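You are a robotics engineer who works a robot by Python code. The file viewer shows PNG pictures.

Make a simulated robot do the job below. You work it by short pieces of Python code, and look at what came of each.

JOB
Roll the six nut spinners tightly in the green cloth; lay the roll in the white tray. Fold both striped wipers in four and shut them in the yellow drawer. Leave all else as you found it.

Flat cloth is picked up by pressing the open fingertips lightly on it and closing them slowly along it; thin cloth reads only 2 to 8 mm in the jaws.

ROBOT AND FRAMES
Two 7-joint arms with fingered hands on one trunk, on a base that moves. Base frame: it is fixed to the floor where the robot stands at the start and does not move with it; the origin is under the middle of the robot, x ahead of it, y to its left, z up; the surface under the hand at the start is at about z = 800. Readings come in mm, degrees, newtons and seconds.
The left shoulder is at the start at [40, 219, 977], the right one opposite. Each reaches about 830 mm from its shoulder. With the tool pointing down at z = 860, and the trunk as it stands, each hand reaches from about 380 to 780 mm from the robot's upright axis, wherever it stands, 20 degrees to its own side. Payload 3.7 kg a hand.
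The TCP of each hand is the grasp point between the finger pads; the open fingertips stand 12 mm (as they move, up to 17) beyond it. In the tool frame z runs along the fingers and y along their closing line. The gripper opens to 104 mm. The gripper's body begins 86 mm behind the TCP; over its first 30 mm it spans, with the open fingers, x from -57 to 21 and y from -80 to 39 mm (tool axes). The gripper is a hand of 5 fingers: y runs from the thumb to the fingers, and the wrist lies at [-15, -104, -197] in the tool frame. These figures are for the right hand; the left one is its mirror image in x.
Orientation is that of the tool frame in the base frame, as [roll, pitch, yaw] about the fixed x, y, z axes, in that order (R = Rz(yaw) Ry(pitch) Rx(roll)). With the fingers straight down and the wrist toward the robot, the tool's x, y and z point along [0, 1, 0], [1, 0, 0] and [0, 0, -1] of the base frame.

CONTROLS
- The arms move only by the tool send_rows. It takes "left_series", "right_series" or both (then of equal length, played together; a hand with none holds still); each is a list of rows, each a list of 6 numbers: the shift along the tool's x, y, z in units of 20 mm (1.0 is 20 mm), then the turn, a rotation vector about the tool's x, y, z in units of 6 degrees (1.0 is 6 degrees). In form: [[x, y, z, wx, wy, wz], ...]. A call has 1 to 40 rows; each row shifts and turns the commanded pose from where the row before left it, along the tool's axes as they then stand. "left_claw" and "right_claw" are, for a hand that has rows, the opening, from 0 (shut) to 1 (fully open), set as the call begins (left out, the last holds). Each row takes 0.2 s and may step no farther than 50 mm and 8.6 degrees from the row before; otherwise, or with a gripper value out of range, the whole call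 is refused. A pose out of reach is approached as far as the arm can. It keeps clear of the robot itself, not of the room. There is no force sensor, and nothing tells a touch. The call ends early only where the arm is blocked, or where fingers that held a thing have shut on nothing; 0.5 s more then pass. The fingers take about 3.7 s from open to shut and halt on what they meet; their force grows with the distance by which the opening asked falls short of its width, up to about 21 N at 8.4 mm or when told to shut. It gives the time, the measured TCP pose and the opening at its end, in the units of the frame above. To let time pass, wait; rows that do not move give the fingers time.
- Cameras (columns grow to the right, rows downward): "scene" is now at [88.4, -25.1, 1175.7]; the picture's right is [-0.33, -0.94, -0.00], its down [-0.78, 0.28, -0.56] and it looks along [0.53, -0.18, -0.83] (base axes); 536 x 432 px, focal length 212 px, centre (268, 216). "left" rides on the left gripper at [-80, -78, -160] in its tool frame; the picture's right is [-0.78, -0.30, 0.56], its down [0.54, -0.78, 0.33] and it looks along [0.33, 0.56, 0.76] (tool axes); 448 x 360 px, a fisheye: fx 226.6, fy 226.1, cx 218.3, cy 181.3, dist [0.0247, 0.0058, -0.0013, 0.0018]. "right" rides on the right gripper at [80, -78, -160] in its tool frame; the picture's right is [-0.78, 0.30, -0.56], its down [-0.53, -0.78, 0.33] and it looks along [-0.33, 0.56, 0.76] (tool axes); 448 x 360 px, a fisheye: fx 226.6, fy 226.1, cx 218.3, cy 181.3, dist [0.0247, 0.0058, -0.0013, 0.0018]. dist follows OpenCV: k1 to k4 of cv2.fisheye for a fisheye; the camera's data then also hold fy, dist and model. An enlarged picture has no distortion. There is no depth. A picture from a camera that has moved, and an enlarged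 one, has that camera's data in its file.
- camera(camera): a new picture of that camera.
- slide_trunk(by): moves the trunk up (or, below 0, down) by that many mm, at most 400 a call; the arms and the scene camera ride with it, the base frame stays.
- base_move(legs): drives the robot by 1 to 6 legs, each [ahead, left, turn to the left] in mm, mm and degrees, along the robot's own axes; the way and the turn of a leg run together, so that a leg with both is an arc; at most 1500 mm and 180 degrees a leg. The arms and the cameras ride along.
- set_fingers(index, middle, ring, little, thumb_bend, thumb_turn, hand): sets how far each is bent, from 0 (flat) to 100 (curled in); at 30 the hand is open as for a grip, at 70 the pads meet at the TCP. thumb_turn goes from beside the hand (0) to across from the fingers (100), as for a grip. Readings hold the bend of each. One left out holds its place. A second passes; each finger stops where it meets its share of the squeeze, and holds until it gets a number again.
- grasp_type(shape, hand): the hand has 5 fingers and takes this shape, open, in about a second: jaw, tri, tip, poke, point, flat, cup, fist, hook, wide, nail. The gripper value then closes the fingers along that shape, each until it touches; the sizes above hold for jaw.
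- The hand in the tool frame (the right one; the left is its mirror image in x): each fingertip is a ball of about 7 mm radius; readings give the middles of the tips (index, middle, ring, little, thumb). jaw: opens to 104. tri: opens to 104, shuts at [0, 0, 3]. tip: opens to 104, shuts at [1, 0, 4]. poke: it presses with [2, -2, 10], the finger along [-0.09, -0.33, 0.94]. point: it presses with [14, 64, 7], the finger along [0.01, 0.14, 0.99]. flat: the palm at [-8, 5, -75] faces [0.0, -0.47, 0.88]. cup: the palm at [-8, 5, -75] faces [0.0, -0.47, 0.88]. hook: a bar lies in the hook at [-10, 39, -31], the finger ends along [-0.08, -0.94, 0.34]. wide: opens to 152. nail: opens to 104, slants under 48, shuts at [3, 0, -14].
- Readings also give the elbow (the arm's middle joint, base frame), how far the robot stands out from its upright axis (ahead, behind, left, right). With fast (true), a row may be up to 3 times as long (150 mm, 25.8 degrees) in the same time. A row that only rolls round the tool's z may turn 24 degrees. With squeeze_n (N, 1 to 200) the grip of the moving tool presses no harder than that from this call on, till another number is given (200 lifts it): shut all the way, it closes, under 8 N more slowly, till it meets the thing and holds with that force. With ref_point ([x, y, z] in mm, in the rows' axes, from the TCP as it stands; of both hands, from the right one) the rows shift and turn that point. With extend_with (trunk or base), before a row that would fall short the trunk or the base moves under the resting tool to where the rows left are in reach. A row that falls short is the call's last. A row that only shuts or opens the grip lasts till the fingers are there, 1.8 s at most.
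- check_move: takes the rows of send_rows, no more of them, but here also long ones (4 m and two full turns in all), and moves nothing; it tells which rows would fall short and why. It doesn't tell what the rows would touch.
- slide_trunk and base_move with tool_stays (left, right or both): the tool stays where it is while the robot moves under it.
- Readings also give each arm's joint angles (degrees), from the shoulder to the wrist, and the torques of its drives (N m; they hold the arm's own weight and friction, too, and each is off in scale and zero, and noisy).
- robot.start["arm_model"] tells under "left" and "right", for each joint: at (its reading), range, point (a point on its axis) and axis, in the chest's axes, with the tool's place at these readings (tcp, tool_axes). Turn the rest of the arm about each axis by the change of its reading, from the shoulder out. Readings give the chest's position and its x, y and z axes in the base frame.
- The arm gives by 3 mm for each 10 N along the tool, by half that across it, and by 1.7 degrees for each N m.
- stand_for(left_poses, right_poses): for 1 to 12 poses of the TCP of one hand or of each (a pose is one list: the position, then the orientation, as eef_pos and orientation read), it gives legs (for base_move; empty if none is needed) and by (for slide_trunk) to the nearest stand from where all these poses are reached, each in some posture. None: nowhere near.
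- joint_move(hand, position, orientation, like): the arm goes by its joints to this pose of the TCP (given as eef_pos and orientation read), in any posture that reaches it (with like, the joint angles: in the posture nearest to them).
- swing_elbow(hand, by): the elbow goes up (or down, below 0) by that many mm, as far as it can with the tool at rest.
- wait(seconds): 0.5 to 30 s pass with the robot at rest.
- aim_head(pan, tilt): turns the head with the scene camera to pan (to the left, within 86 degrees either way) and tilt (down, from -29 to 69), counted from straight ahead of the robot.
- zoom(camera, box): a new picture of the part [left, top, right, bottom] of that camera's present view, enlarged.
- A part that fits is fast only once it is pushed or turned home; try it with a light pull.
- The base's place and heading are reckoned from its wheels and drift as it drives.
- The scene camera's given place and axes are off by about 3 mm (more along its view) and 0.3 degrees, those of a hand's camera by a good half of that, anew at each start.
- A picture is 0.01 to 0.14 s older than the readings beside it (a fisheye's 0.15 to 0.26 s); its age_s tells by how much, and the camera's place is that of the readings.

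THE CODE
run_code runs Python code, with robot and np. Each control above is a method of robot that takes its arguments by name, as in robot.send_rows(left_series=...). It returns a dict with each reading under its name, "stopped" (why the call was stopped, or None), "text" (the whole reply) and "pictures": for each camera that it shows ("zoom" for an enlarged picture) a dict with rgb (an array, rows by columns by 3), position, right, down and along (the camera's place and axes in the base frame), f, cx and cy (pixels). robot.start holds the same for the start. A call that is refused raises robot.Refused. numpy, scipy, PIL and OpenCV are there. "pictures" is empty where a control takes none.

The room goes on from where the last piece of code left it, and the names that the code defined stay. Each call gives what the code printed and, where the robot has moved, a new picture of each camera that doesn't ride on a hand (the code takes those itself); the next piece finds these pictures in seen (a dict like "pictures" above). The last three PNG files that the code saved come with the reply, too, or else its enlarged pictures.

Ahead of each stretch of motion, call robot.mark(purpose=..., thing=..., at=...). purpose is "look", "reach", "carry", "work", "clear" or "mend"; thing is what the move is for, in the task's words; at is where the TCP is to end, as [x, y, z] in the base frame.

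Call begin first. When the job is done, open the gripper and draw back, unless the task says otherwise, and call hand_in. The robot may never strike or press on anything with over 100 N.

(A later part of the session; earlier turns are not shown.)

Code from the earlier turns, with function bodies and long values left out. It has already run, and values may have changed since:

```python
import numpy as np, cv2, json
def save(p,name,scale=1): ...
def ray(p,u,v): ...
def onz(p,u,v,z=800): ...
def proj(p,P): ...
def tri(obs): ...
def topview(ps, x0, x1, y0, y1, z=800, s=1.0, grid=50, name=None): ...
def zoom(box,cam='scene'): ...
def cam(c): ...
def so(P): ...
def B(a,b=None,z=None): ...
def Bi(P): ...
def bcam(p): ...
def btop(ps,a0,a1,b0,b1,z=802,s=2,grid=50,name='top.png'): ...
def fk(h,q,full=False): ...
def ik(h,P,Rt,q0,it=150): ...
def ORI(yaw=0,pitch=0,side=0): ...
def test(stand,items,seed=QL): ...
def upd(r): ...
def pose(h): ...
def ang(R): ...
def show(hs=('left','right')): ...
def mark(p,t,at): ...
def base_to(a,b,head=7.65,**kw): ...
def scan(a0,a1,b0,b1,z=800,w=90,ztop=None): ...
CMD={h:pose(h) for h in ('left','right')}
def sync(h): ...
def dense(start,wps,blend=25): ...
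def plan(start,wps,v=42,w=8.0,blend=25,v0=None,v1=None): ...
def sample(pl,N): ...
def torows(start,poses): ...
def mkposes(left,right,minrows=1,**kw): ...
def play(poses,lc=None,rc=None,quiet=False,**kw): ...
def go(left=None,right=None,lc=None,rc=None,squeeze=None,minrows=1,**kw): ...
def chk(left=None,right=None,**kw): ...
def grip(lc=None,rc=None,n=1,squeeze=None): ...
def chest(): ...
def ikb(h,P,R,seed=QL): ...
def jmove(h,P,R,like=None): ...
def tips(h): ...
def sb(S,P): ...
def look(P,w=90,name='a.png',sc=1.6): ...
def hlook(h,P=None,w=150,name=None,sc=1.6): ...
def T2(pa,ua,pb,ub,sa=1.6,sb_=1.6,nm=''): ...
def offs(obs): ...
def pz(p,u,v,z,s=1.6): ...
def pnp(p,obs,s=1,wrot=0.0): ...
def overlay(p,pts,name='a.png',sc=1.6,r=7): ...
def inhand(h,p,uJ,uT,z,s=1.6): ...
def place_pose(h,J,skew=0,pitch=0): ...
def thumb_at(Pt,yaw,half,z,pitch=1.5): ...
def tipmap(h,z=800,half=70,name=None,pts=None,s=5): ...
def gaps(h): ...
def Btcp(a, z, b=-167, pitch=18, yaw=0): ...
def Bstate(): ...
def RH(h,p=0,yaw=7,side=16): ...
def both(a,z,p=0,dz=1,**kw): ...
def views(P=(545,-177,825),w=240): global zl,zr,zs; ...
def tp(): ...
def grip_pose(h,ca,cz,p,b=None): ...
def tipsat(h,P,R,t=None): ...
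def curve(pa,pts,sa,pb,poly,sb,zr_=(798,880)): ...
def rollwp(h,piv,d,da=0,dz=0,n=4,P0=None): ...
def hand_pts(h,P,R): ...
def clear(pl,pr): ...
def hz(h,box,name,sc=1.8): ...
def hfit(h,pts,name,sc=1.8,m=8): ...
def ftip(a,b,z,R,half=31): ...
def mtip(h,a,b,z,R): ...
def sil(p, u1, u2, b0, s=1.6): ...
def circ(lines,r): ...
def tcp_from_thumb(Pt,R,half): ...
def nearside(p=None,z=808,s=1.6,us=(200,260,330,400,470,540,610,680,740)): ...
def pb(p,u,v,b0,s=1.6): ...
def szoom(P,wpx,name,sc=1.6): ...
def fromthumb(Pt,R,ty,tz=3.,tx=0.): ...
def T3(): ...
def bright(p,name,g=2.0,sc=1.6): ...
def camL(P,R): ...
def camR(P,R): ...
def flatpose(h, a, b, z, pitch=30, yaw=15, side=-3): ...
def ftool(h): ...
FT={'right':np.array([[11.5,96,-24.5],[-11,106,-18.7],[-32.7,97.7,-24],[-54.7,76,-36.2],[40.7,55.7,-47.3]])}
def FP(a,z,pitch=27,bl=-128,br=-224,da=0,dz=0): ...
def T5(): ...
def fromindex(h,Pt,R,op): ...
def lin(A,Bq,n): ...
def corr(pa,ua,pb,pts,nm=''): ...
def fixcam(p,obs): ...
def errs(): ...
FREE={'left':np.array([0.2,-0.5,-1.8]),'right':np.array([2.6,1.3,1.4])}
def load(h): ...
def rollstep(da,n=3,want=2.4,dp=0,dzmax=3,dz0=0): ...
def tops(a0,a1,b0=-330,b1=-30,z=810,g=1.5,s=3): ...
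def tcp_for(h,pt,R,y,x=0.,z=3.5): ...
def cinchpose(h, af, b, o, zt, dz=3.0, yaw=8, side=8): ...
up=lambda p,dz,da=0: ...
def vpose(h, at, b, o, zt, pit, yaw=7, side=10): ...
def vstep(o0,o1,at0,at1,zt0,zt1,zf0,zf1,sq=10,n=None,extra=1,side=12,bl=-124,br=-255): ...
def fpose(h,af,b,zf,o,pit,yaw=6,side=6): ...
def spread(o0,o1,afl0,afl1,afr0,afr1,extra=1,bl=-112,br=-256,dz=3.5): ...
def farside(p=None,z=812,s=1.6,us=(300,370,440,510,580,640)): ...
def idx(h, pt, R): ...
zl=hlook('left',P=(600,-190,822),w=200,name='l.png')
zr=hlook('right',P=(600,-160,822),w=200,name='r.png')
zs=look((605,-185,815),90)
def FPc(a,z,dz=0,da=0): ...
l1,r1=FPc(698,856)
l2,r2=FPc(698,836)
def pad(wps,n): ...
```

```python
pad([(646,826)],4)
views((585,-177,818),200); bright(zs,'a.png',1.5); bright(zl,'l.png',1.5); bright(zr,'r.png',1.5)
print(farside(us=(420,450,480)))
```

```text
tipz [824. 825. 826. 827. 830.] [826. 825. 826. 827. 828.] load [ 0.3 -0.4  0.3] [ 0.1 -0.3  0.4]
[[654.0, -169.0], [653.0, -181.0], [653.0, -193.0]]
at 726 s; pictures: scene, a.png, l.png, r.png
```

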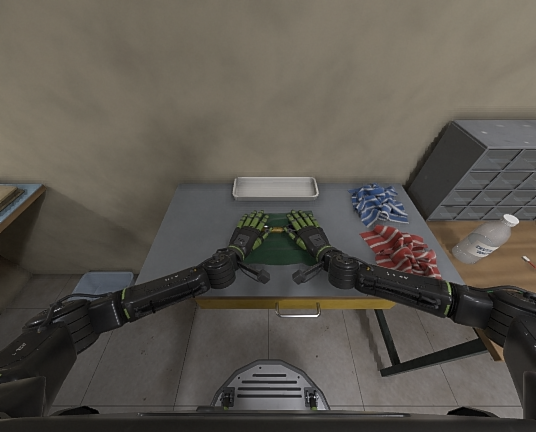

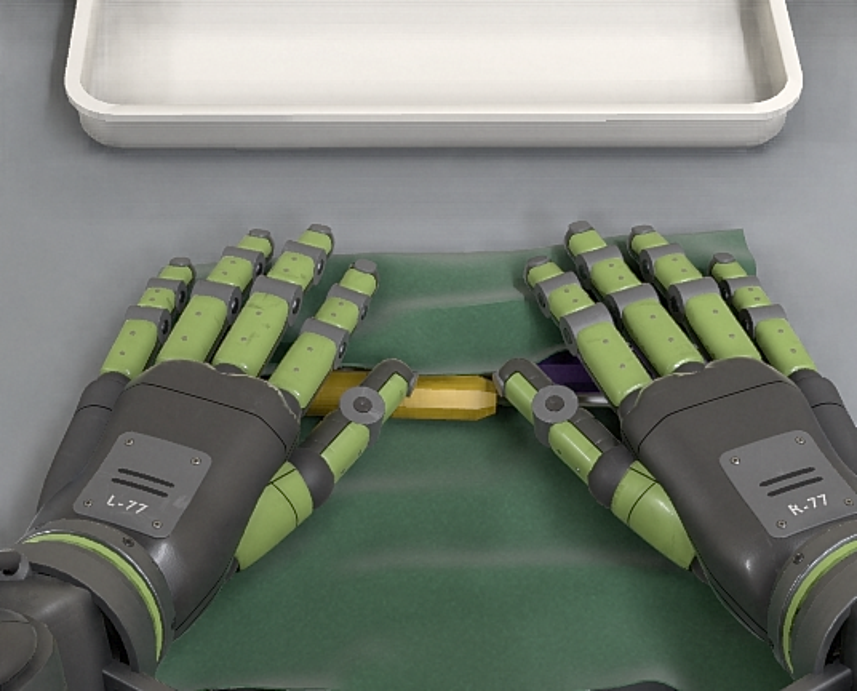

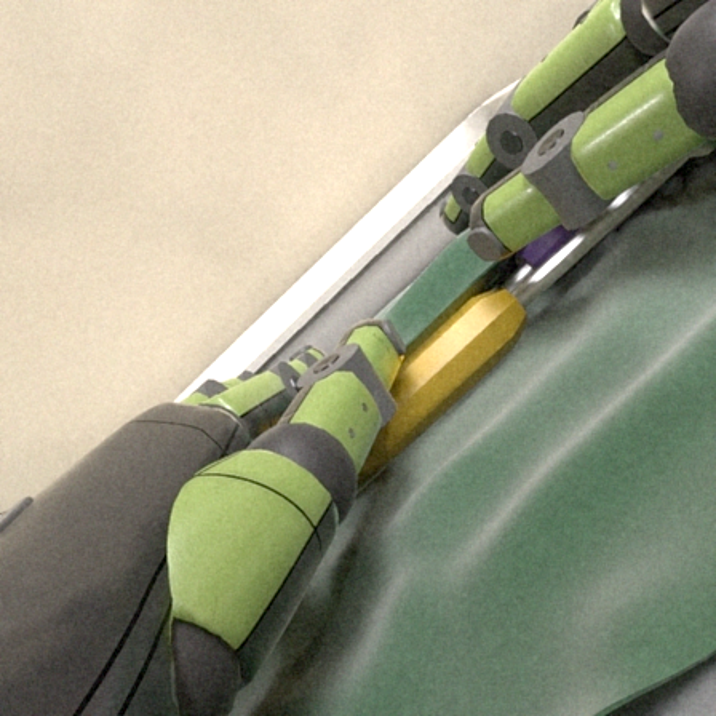

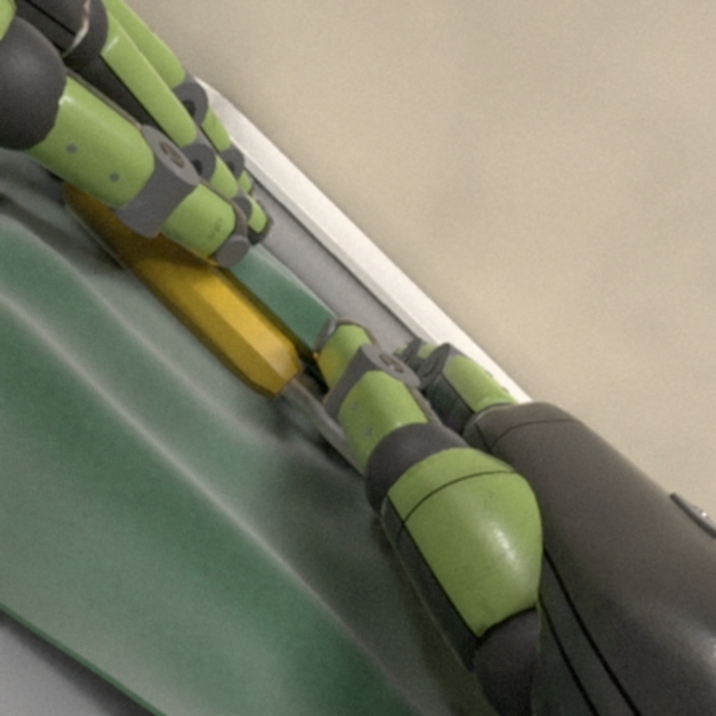

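```python
pad([(645,822.5)],1)
pad([(627,822.5)],4)
views((580,-177,818),200); bright(zs,'a.png',1.5); bright(zl,'l.png',1.5); bright(zr,'r.png',1.5)
print(farside(us=(420,450,480)))
```

```text
tipz [823. 823. 822. 823. 826.] [823. 825. 823. 824. 825.] load [ 0. -0. -0.] [ 0.3 -0.6  0.3]
tipz [825. 824. 824. 825. 828.] [825. 824. 823. 824. 826.] load [0.9 0.7 1.8] [-0.3 -0.3  1.2]
[[640.0, -168.0], [642.0, -181.0], [646.0, -193.0]]
at 730 s; pictures: scene, a.png, l.png, r.png
```

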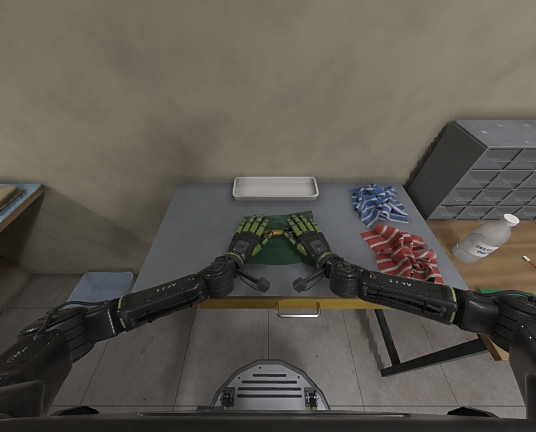

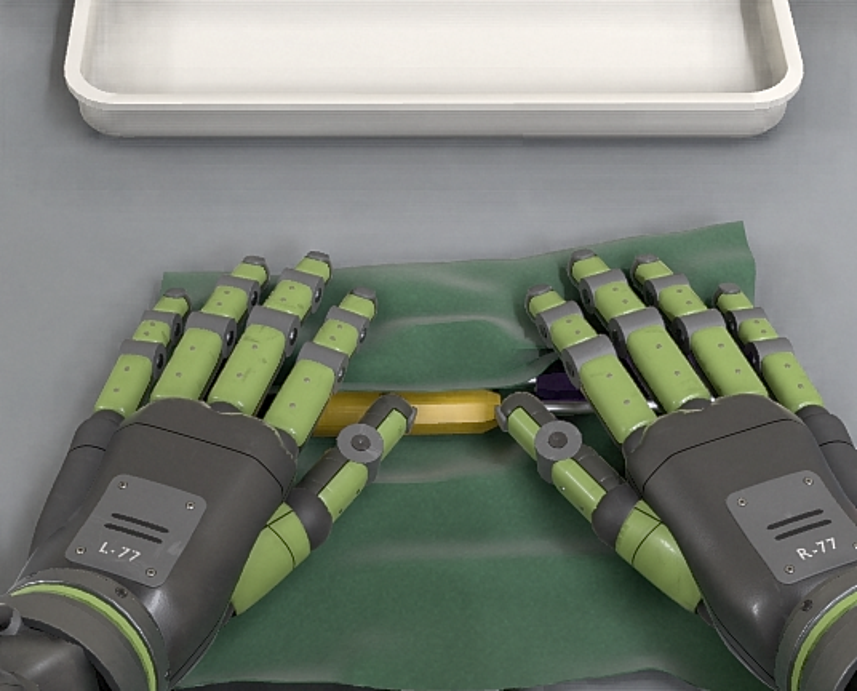

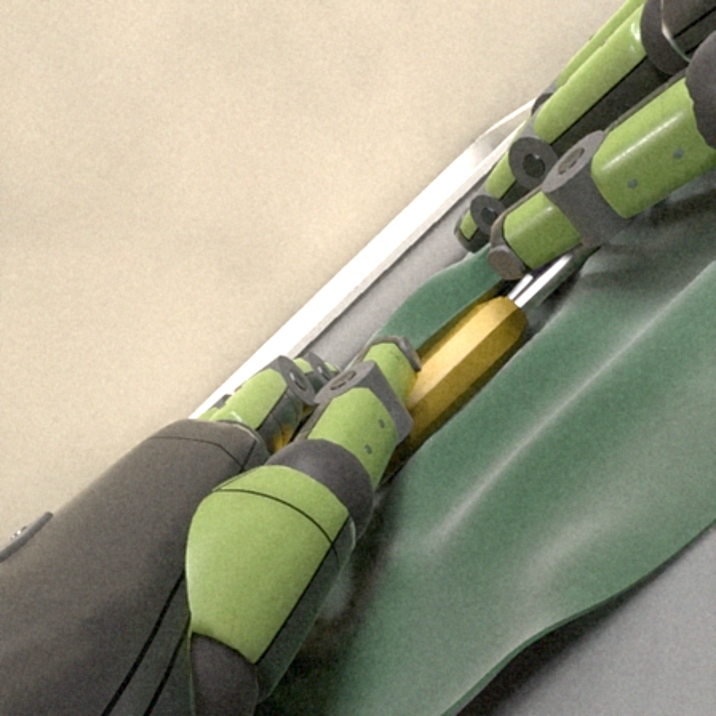

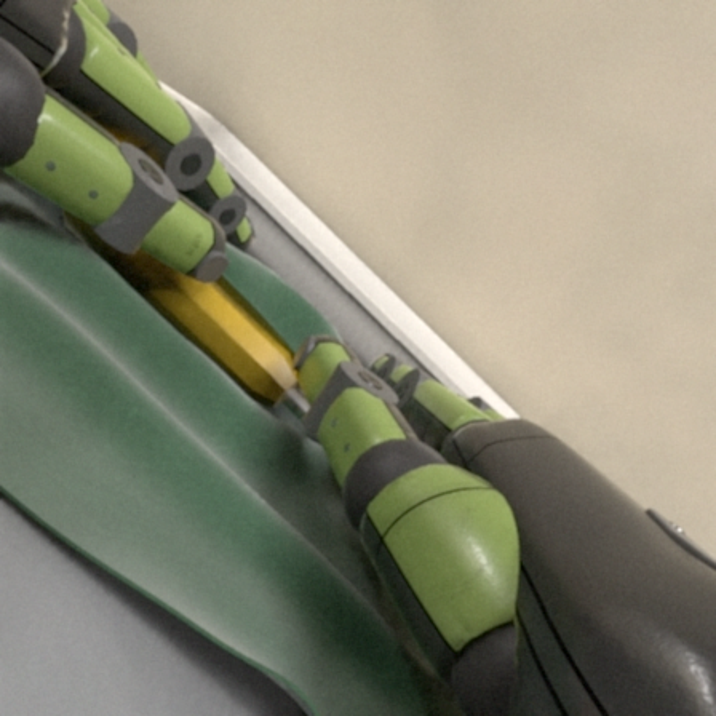

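```python
mark('mend','green cloth inner flap',(590,-180,885))
l1,r1=FPc(630,850)
l2=(np.array([585.,-100,885]),ORI(-10,14,-8)); r2=(np.array([585.,-255,885]),ORI(10,14,8))
go(left=[l1,l2],right=[r1,r2],minrows=8)
for h in ('left','right'): upd(robot.grasp_type(shape='tri',hand=h))
T3(); print(errs())
views((590,-185,812),240); zs=look((570,-185,810),105); bright(zs,'a.png',1.5); bright(zl,'l.png',1.6); bright(zr,'r.png',1.6)
```

```text
left 8 rows -> [ 584.6 -100.9  885.4] [-10.1  14.   -8. ] err [-0.4 -0.9  0.4] 0.1 open 0.0
right 8 rows -> [ 584.2 -255.5  885.4] [10.  13.9  7.8] err [-0.8 -0.5  0.4] 0.2 open 0.0
L [[638.8, -118.5, 897.0], [643.7, -102.7, 893.2], [528.6, -90.4, 869.8]] 96.7 
R [[640.7, -236.1, 898.9], [648.2, -252.8, 895.0], [532.3, -258.1, 869.5]] 97.9
[[-0.3, -0.7, -0.5], [-0.7, -0.8, 0.3]]
at 736 s; pictures: scene, a.png, l.png, r.png
```

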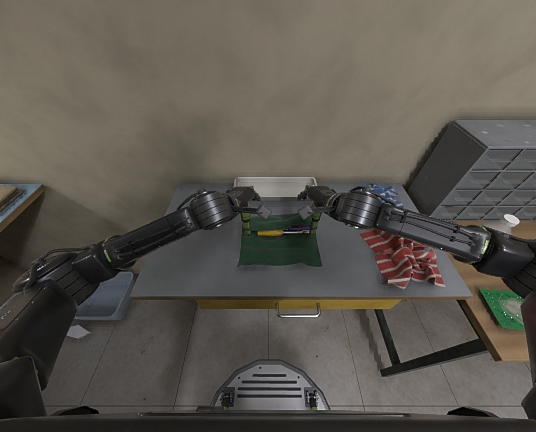

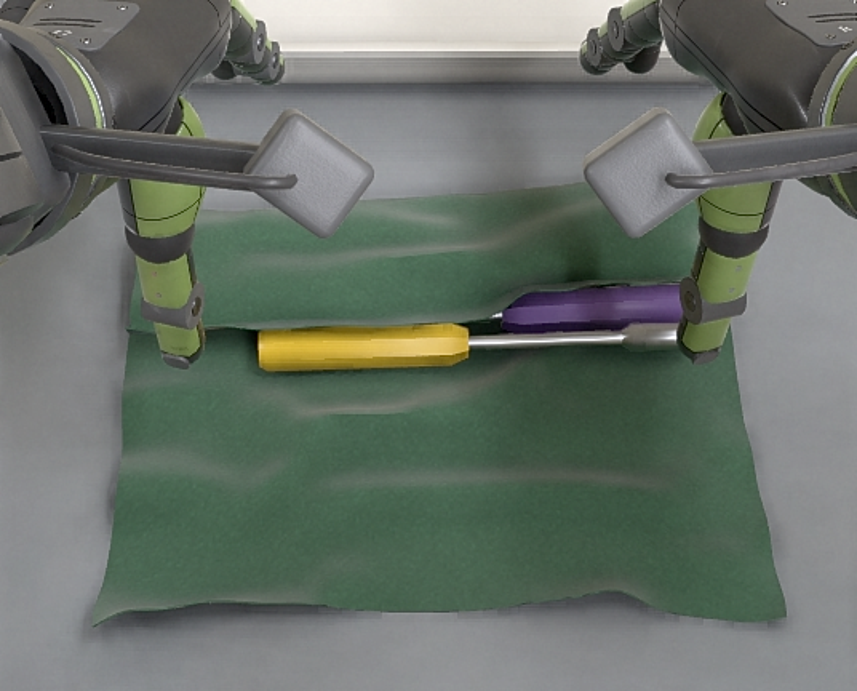

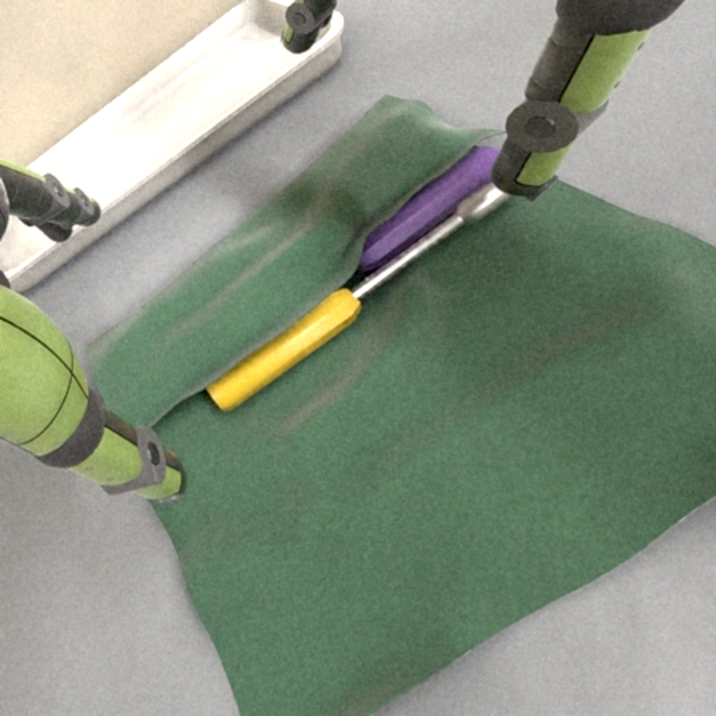

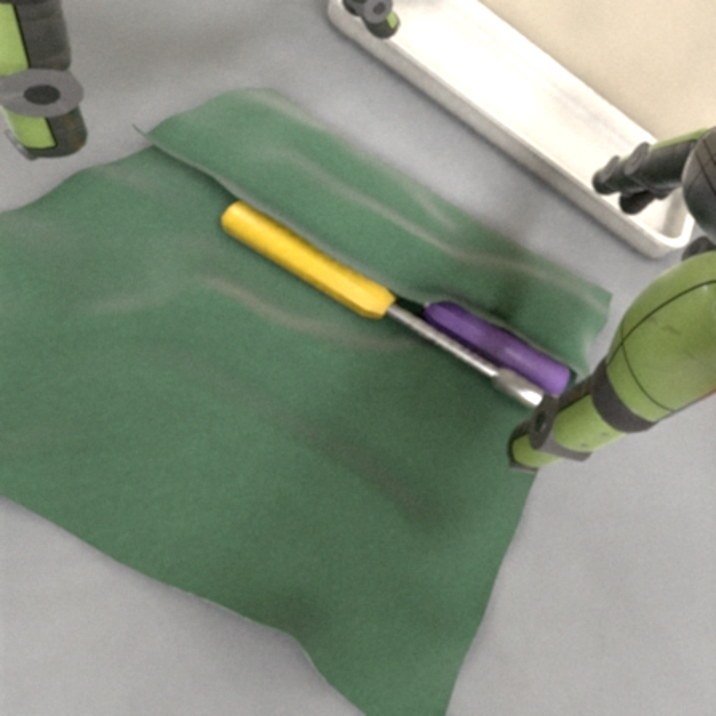

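```python
FREE['left']=np.array([-0.3,-0.6,0.]); FREE['right']=np.array([-0.6,-0.5,0.2])
def tf(h,th,fi,b,yaw=6,side=8):
    # thumb tip centre th=(a,z), finger-pair centre fi=(a,z); returns pose, opening
    s=1 if h=='right' else -1
    d=np.hypot(fi[0]-th[0],fi[1]-th[1]); pit=np.degrees(np.arctan2(fi[1]-th[1]+1,fi[0]-th[0]))
    R=ORI(s*yaw,pit,s*side)
    return (np.array([(th[0]+fi[0])/2,b,(th[1]+fi[1])/2])-R@np.array([0,0,3.4])-FREE[h],R),max(0,d-15.5)
(l0,ol),(r0,orr)=tf('left',(555,810),(603,828.5),-97),tf('right',(563,810),(613,828.5),-240,6,10)
print(ol,orr,clear(l0,r0))
mark('reach','green cloth inner flap',(580,-170,822))
go(left=[up(l0,22),l0],right=[up(r0,22),r0],lc=ol,rc=orr,minrows=13)
T3(); print('load',load('left').round(1),load('right').round(1))
views((590,-177,818),200); bright(zs,'a.png',1.5); bright(zl,'l.png',1.6); bright(zr,'r.png',1.6)
```

```text
35.94171459039833 37.8127564472144 12.412491530742727
left 13 rows -> [578.  -95.8 822.8] [-6.1 21.8 -7.8] err [-0.1  0.   0.4] 0.4 open 35.9
right 13 rows -> [ 587.  -241.1  822.4] [ 6.1 21.  10.2] err [-0.4 -0.9  0.2] 0.4 open 38.2
L [[601.8, -107.6, 829.4], [602.8, -90.3, 828.5], [556.1, -94.3, 810.2]] 35.9 
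R [[610.9, -229.2, 829.5], [614.0, -246.7, 827.0], [563.4, -244.0, 810.6]] 38.2
load [0.2 0.6 0.4] [ 0.2 -0.4  0. ]
at 739 s; pictures: scene, a.png, l.png, r.png
```

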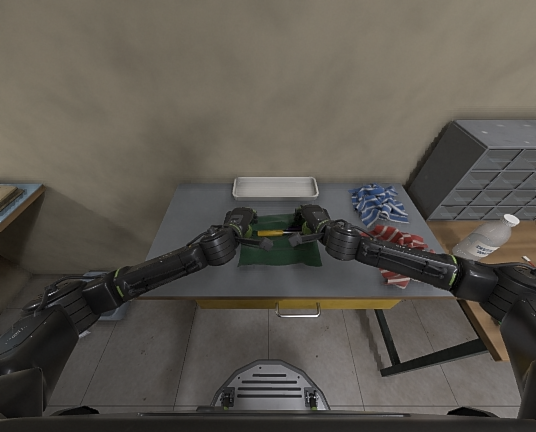

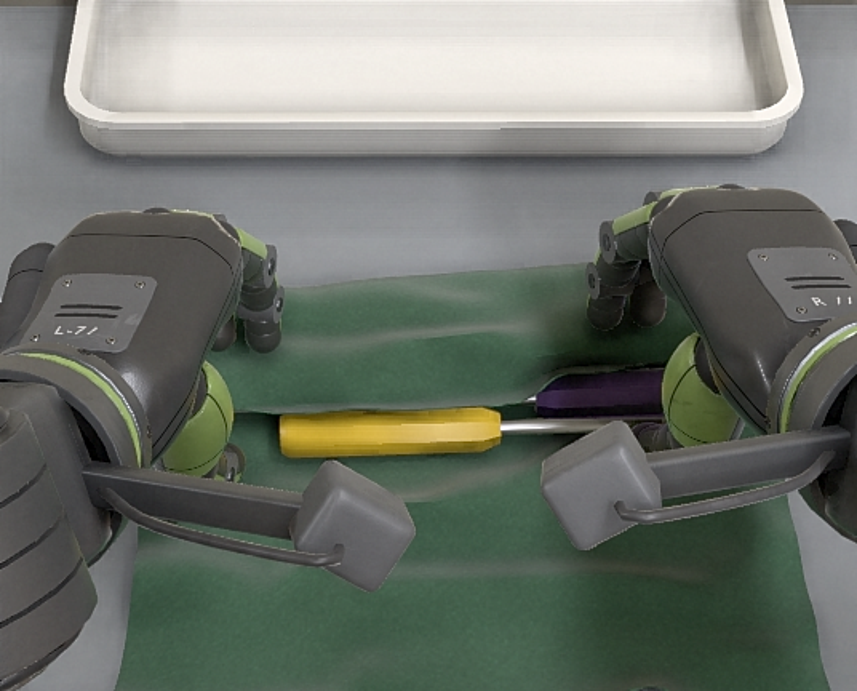

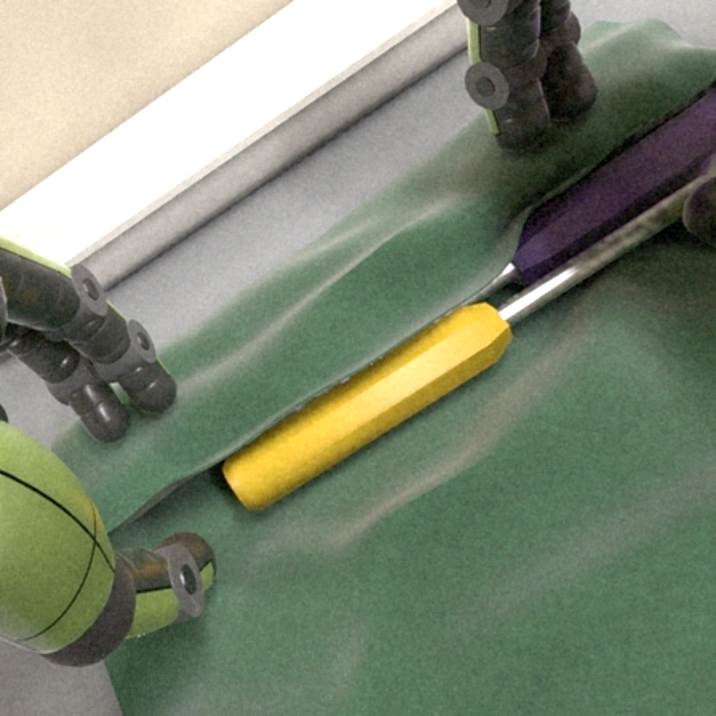

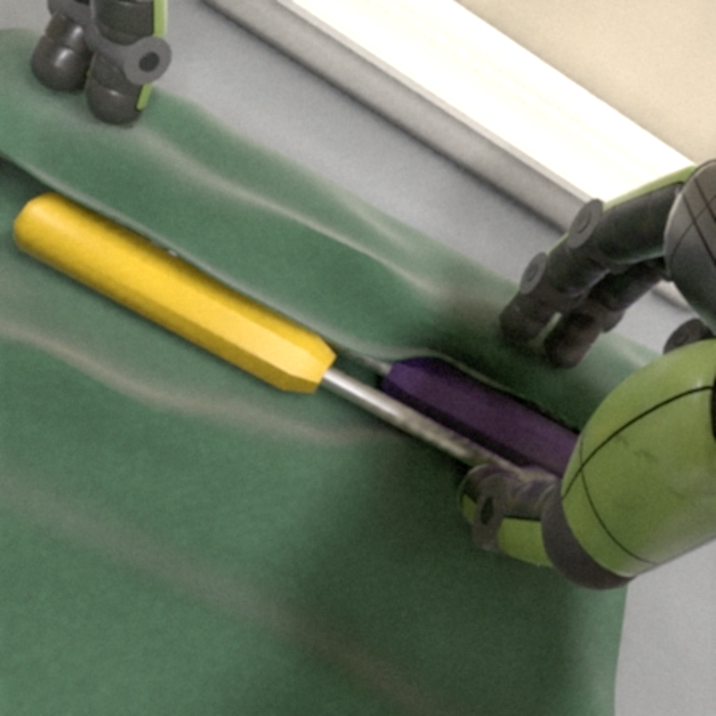

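```python
zfl=zfr=828.5
for i in range(3):
    if load('left')[2]<1.0: zfl-=2.5
    if load('right')[2]<0.9: zfr-=2.5
    (l0,ol),(r0,orr)=tf('left',(555,810),(602,zfl),-97),tf('right',(563,810),(612,zfr),-240,6,10)
    play({'left':[l0],'right':[r0]},quiet=True); print(zfl,zfr,'load',load('left').round(1),load('right').round(1))
    if load('left')[2]>=1.0 and load('right')[2]>=0.9: break
T3()
views((590,-177,818),200); bright(zs,'a.png',1.5); bright(zl,'l.png',1.6); bright(zr,'r.png',1.6)
```

```text
826.0 826.0 load [0.3 0.5 1.1] [ 0.7 -0.1  0.8]
826.0 823.5 load [0.  0.3 1.3] [0.8 0.5 0.9]
L [[601.5, -107.9, 828.4], [602.4, -90.6, 827.5], [555.2, -94.6, 810.6]] 35.9 
R [[611.8, -228.2, 826.1], [615.8, -244.9, 823.3], [562.9, -243.1, 811.0]] 38.6
at 741 s; pictures: scene, a.png, l.png, r.png
```

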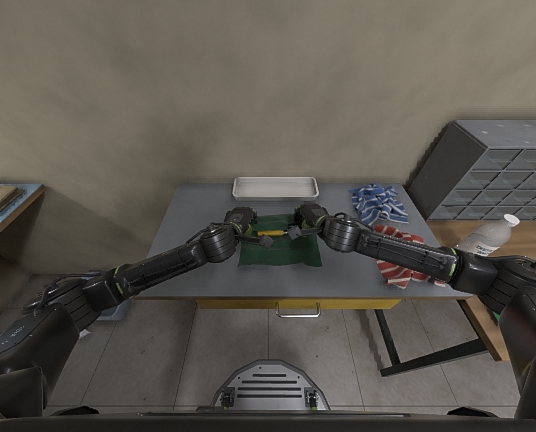

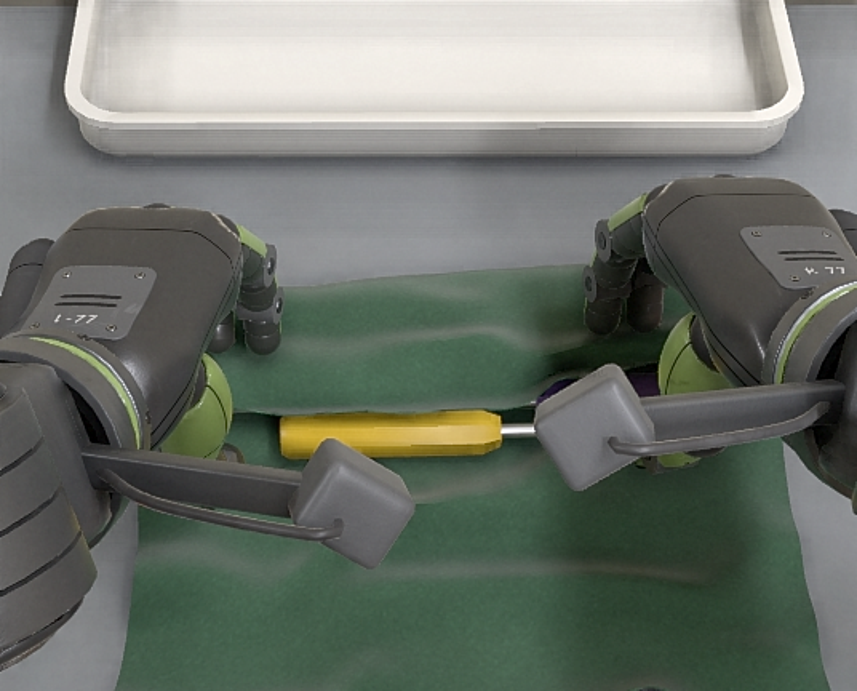

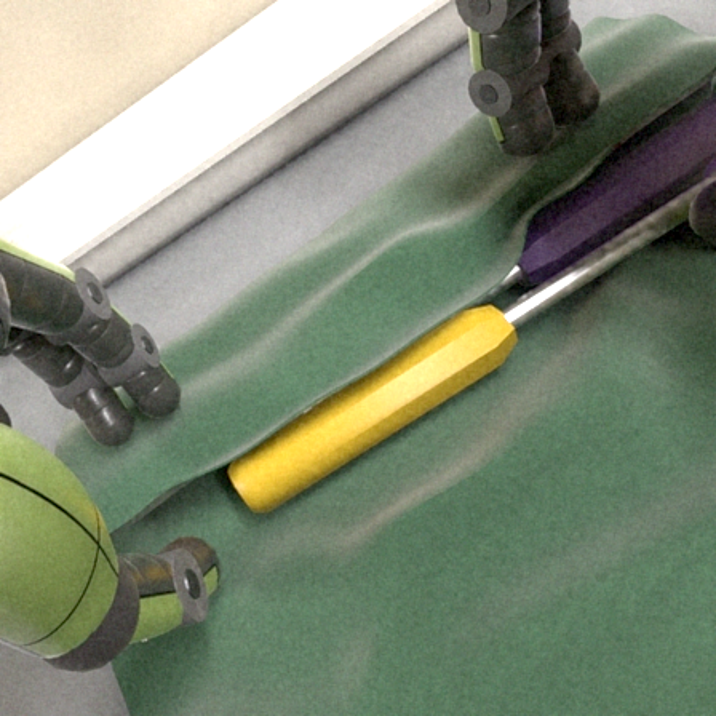

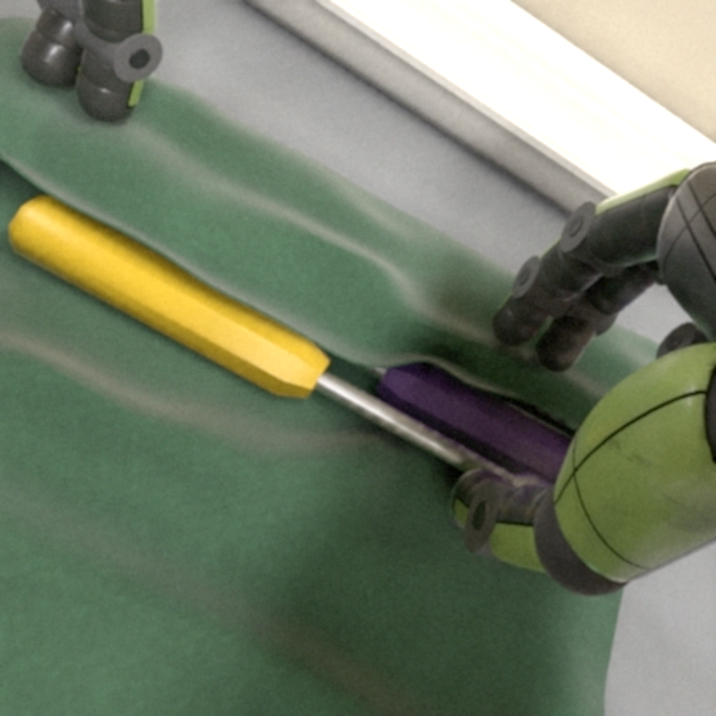

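```python
mark('work','green cloth inner flap',(570,-170,822))
pl=[];pr=[]
for k in range(1,5):
    t=k/4
    l,ol=tf('left',(555,809.3),(602-22*t,826),-97); r,orr=tf('right',(563,809.3),(612-24*t,min(826.3,823.5+6*t)),-240,6,10)
    pl.append(l); pr.append(r)
print(ol,orr)
play({'left':pl+pl[-1:],'right':pr+pr[-1:]},lc=ol,rc=orr,quiet=True,squeeze_n=20)
T3(); print('load',load('left').round(1),load('right').round(1))
views((580,-177,818),200); bright(zs,'a.png',1.5); bright(zl,'l.png',1.6); bright(zr,'r.png',1.6)
```

```text
14.564763428305927 14.73243291566195
STOPPED: stopped in row 5 (left hand): the held thing left the tool; the commanded pose is now the measured one
L [[577.9, -105.3, 827.1], [581.4, -89.3, 825.8], [555.9, -95.2, 810.9]] 12.5 
R [[585.9, -230.9, 827.0], [588.1, -247.9, 824.9], [563.1, -241.5, 810.1]] 16.8
load [0.3 0.6 0. ] [ 0.6  0.5 -0.2]
at 743 s; pictures: scene, a.png, l.png, r.png
```

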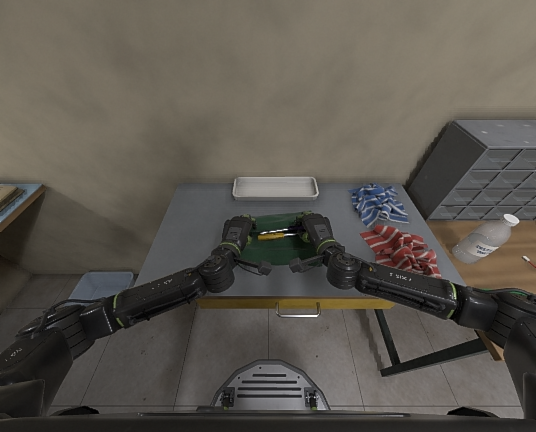

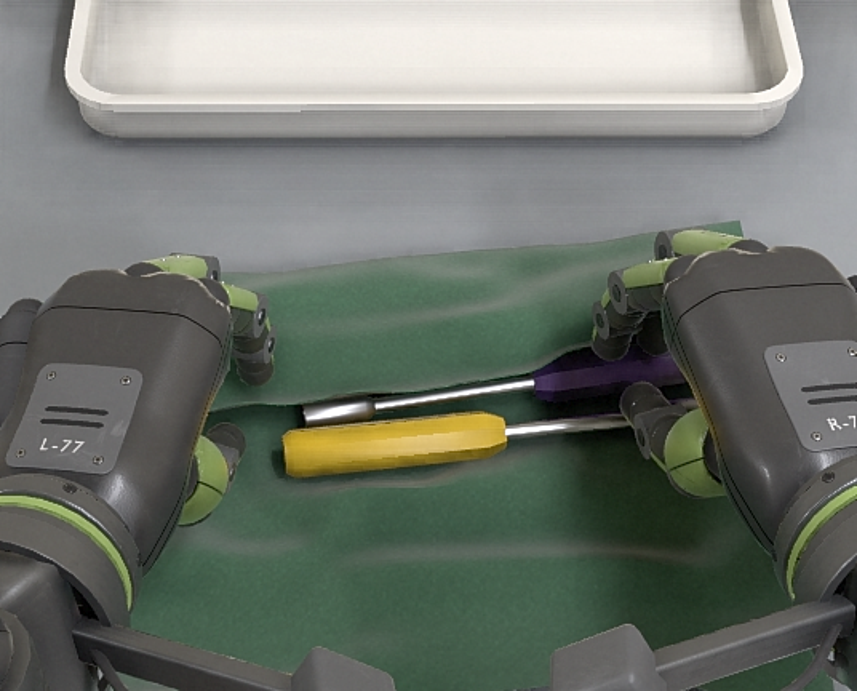

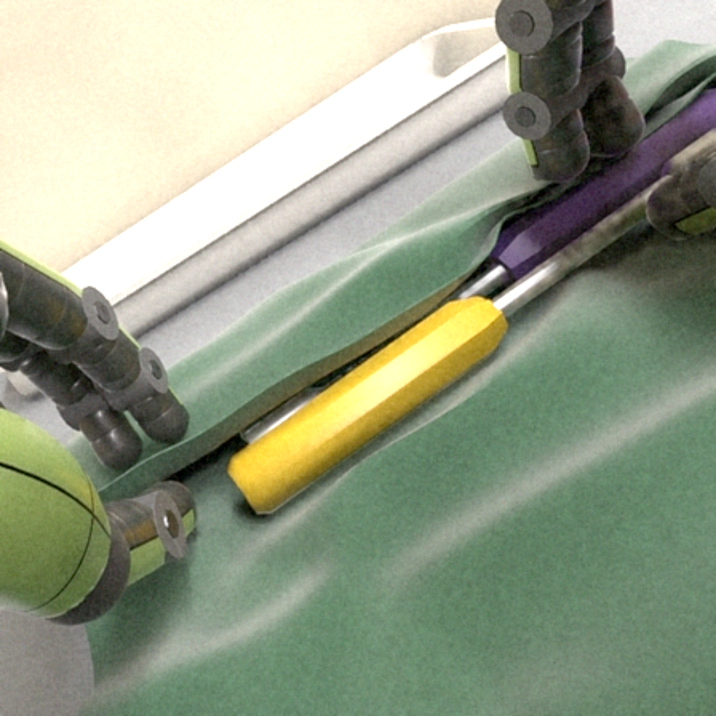

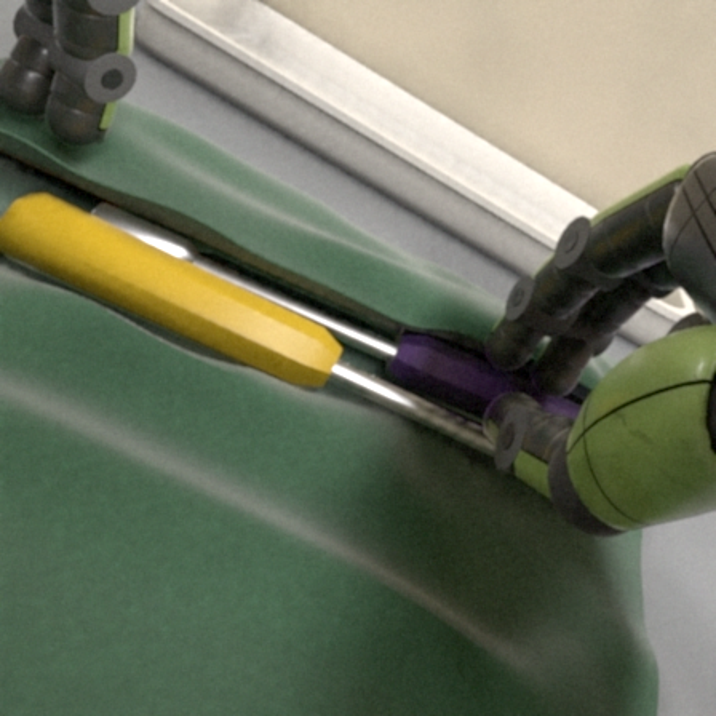

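```python
mark('reach','green cloth tail corners',(465,-182,835))
A=CMD['left'];Bq=CMD['right']
l1=up(A,26,-8); r1=up(Bq,26,-8)
l2=(np.array([468.,-88,842]),ORI(-3,2,-3)); r2=(np.array([468.,-272,842]),ORI(3,2,3))
go(left=[l1,l2],right=[r1,r2],lc=30,rc=30,minrows=9); T3()
views((500,-185,803),300); zs=look((530,-185,803),120); tops(400,700,-340,-30,z=802,s=2.6)
```

```text
left 9 rows -> [467.8 -87.6 842.2] [-3.2  2.  -3.2] err [-0.2  0.4  0.2] 0.3 open 28.5
right 9 rows -> [ 467.5 -271.9  842.2] [3.1 1.9 2.8] err [-0.5  0.1  0.2] 0.2 open 30.0
L [[489.0, -97.3, 839.4], [490.4, -80.8, 838.1], [444.6, -85.5, 838.2]] 28.5 
R [[489.2, -262.2, 839.3], [490.1, -279.3, 838.1], [443.0, -271.6, 839.1]] 30.0
at 746 s; pictures: scene, t1.png, t2.png, t3.png
```

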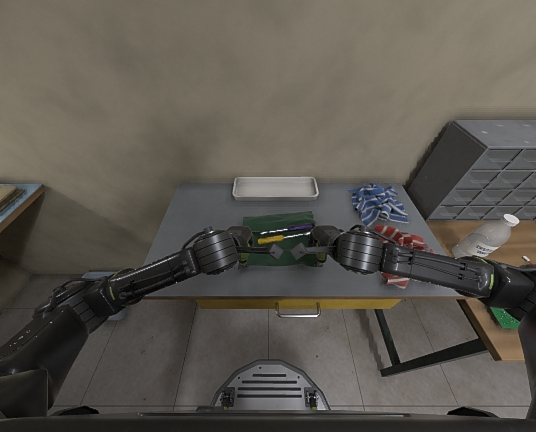

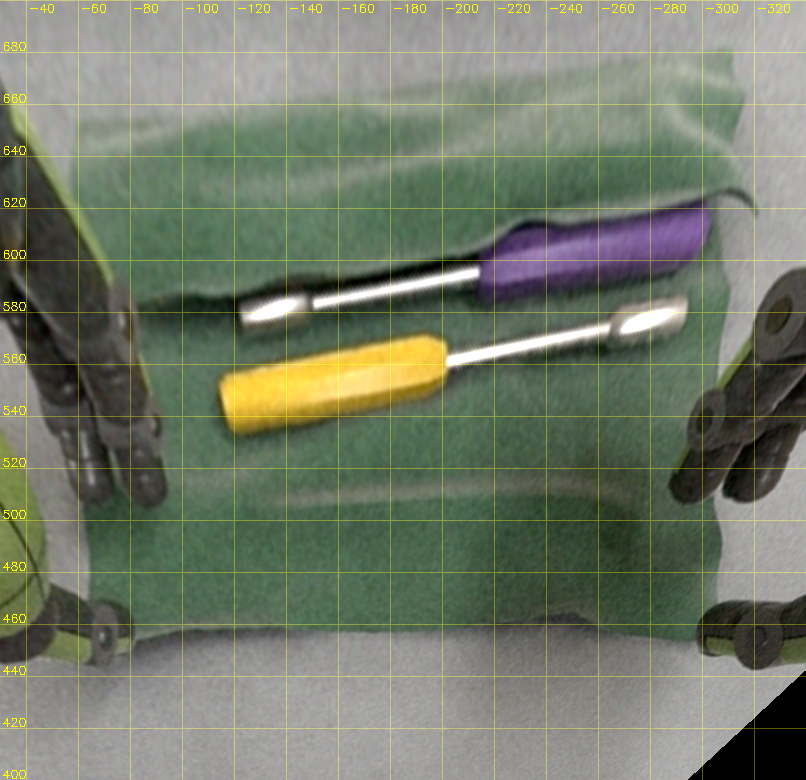

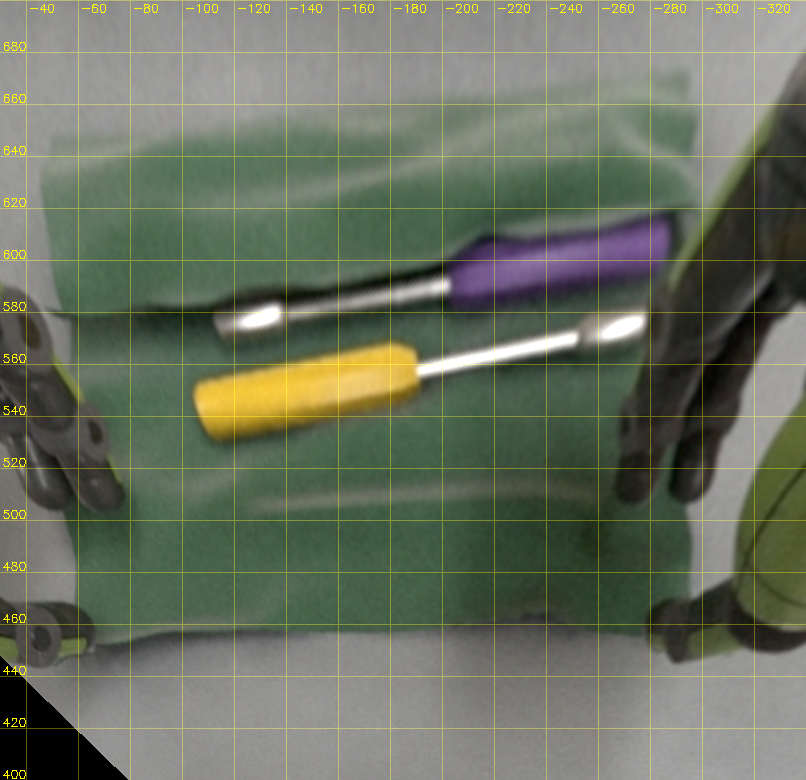

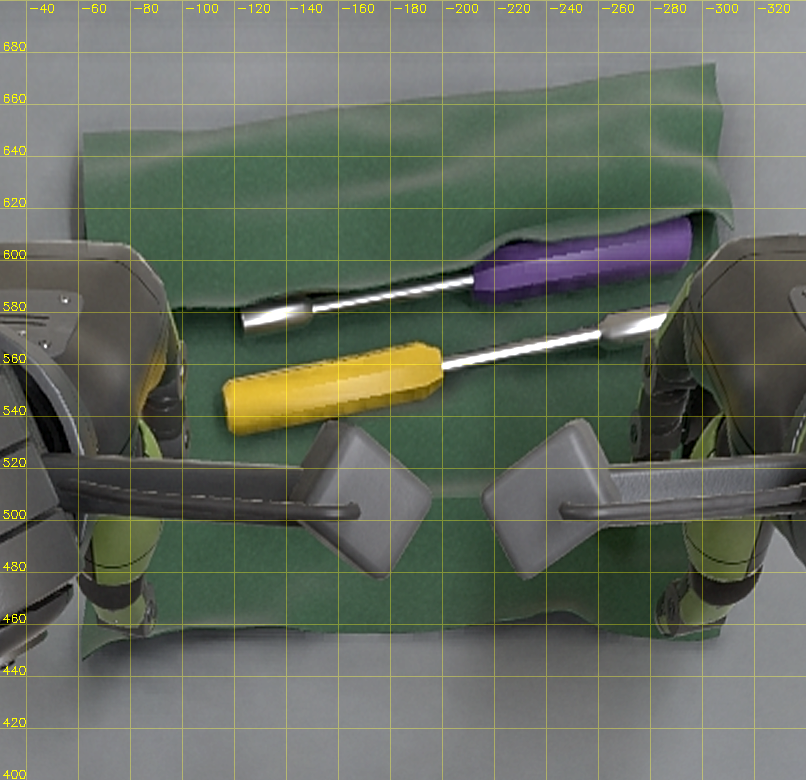

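```python
FREE['left']=np.array([-0.2,0.3,0.2]); FREE['right']=np.array([-0.5,0.1,0.2])
def edgepinch(specs,o0=29,press=807.3,sq=20,lift=True):
    # specs: {h:(finger point (a,b), R)} ; fingers stay, thumb sweeps
    st={};seq={}
    for h,(pt,R) in specs.items():
        def P(o,z): 
            p=np.array([pt[0],pt[1],0.])-R@np.array([0,(o+15.5)/2,3.6]); p[2]=z+3.6
            return p-FREE[h],R
        zz=press+(0.4 if h=='right' else 0)
        st[h]=[P(o0,zz+14),P(o0,zz)]
        n=int(np.ceil(o0/5.6)); seq[h]=[P(o0*(1-k/n),zz) for k in range(1,n+1)]+[P(0,zz)]*2
    return st,seq
st,seq=edgepinch({'left':((478,-87),ORI(-3,1,-1)),'right':((477,-272),ORI(3,1,1))})
go(left=st['left'],right=st['right'],minrows=5); T3(); print('load',load('left').round(1),load('right').round(1))
mark('work','green cloth tail',(470,-180,811))
play(seq,lc=0,rc=0,quiet=True,squeeze_n=20); T3(); print(gaps('left')[0],gaps('right')[0])
go(left=[up(CMD['left'],22,4)],right=[up(CMD['right'],22,4)],minrows=3); print(gaps('left')[0],gaps('right')[0])
views((490,-180,815),260); bright(zs,'a.png',1.5); bright(zl,'l.png',1.6); bright(zr,'r.png',1.6)
```

```text
left 5 rows -> [455.4 -85.9 812.4] [-2.9  0.8 -1. ] err [-0.5  0.2  1.7] 0.2 open 28.9
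right 5 rows -> [ 454.6 -273.1  812.3] [3.1 0.7 1. ] err [-0.6  0.2  1.2] 0.3 open 30.0
L [[476.6, -95.4, 808.8], [477.9, -78.8, 808.2], [432.1, -83.8, 809.0]] 28.9 
R [[476.2, -263.5, 808.7], [477.2, -280.6, 808.0], [430.1, -274.8, 809.0]] 30.0
load [-0.3 -0.1  1.5] [-0.1  0.1  1. ]
L [[469.1, -97.6, 809.4], [473.0, -79.1, 808.6], [466.3, -86.2, 810.1]] 0.0 
R [[468.5, -263.7, 808.2], [469.9, -280.3, 807.8], [467.1, -271.5, 808.7]] 0.0
[11.8  9.8] [7.9 9.2]
left 3 rows -> [474.8 -87.3 832.6] [-2.9  0.8 -0.9] err [ 0.4 -0.5 -0.1] 0.2 open 0.0
right 3 rows -> [ 473.5 -272.8  833.2] [3.1 0.8 0.9] err [-0.2 -0.2  0.1] 0.3 open 0.0
[10.5  9.5] [11.4  9.7]
at 751 s; pictures: scene, a.png, l.png, r.png
```

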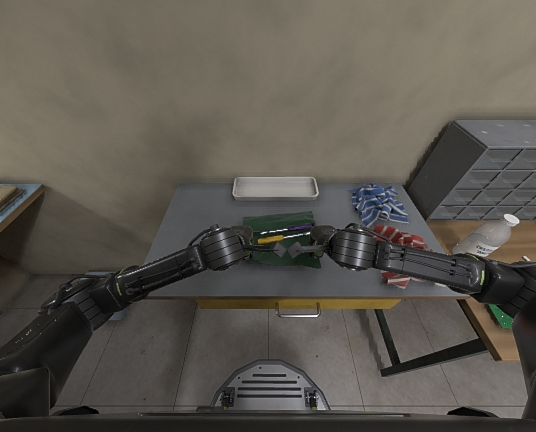

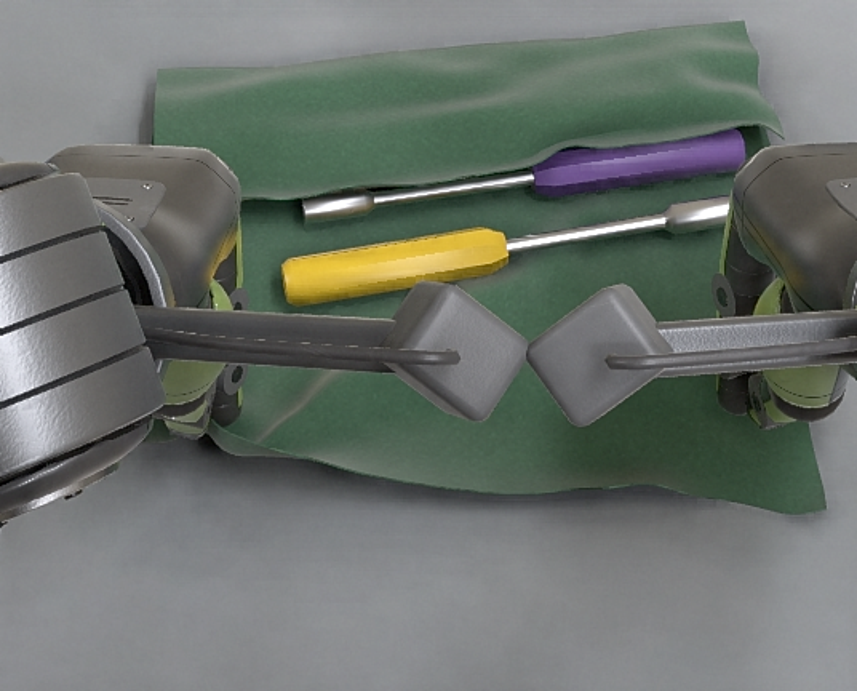

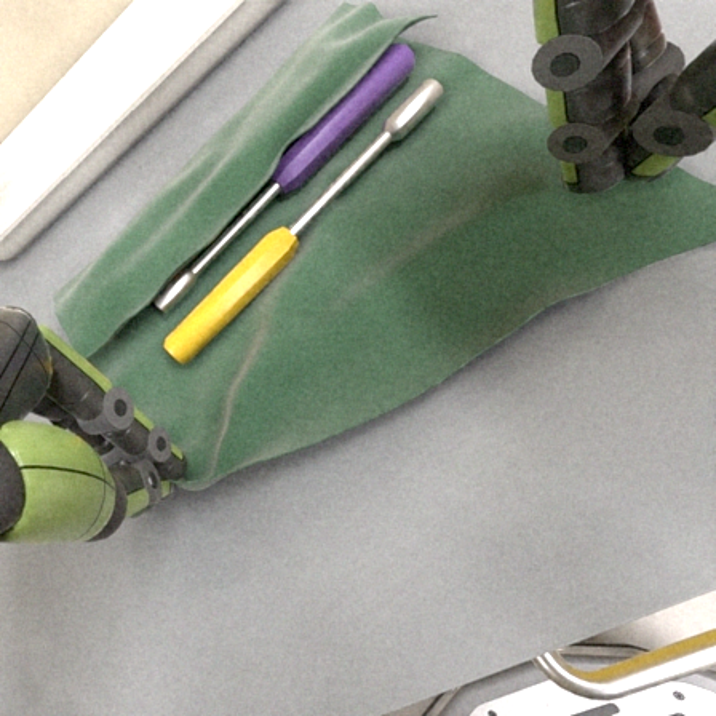

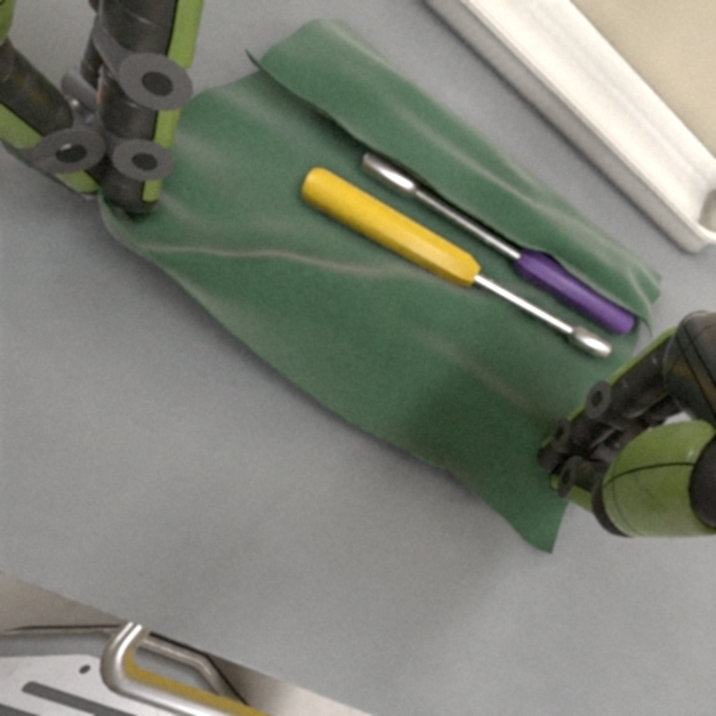

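```python
print(pz(zr,552,551,801).round(0),pz(zr,500,505,801).round(0),pz(zs,825,510,801).round(0),pz(zs,740,497,801).round(0))
mark('mend','green cloth tail',(470,-273,811))
st,seq=edgepinch({'right':((481,-273),ORI(4,3.5,3))},press=806.2)
go(right=[(st['right'][0][0]+np.array([0,0,6]),st['right'][0][1])],rc=29,minrows=5)
go(right=st['right'][1:],minrows=3); T3(); print('load',load('right').round(1))
play(seq,rc=0,quiet=True,squeeze_n=20); T3(); print(gaps('right')[0])
go(right=[up(CMD['right'],22,4)],minrows=3); print(gaps('right')[0])
views((490,-180,815),260); bright(zs,'a.png',1.5); bright(zl,'l.png',1.6); bright(zr,'r.png',1.6)
```

```text
[ 453. -292.  801.] [ 459. -260.  801.] [ 451. -301.  801.] [ 456. -273.  801.]
right 5 rows -> [ 458.9 -274.6  830.4] [4.1 3.4 2.9] err [-0.2  0.2  0.4] 0.2 open 27.3
right 3 rows -> [ 458.6 -274.   813.2] [4.1 3.3 3.1] err [-0.5  0.9  3.2] 0.2 open 27.3
L [[472.1, -97.6, 829.6], [476.0, -79.1, 828.7], [471.2, -87.2, 830.0]] 0.0 
R [[478.9, -264.4, 810.7], [480.1, -280.6, 810.2], [437.0, -276.9, 809.5]] 27.3
load [-0.   0.8  3. ]
L [[472.0, -98.0, 829.7], [476.0, -79.5, 828.8], [471.1, -87.6, 830.1]] 0.0 
R [[474.1, -264.2, 808.3], [471.7, -282.6, 808.4], [472.4, -272.7, 808.5]] 0.0
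[8.7 9.9]
right 3 rows -> [ 477.3 -273.1  832.5] [4.1 3.3 3. ] err [-0.3  0.8  0.5] 0.2 open 0.0
[11.9 10.5]
at 757 s; pictures: scene, a.png, l.png, r.png
```

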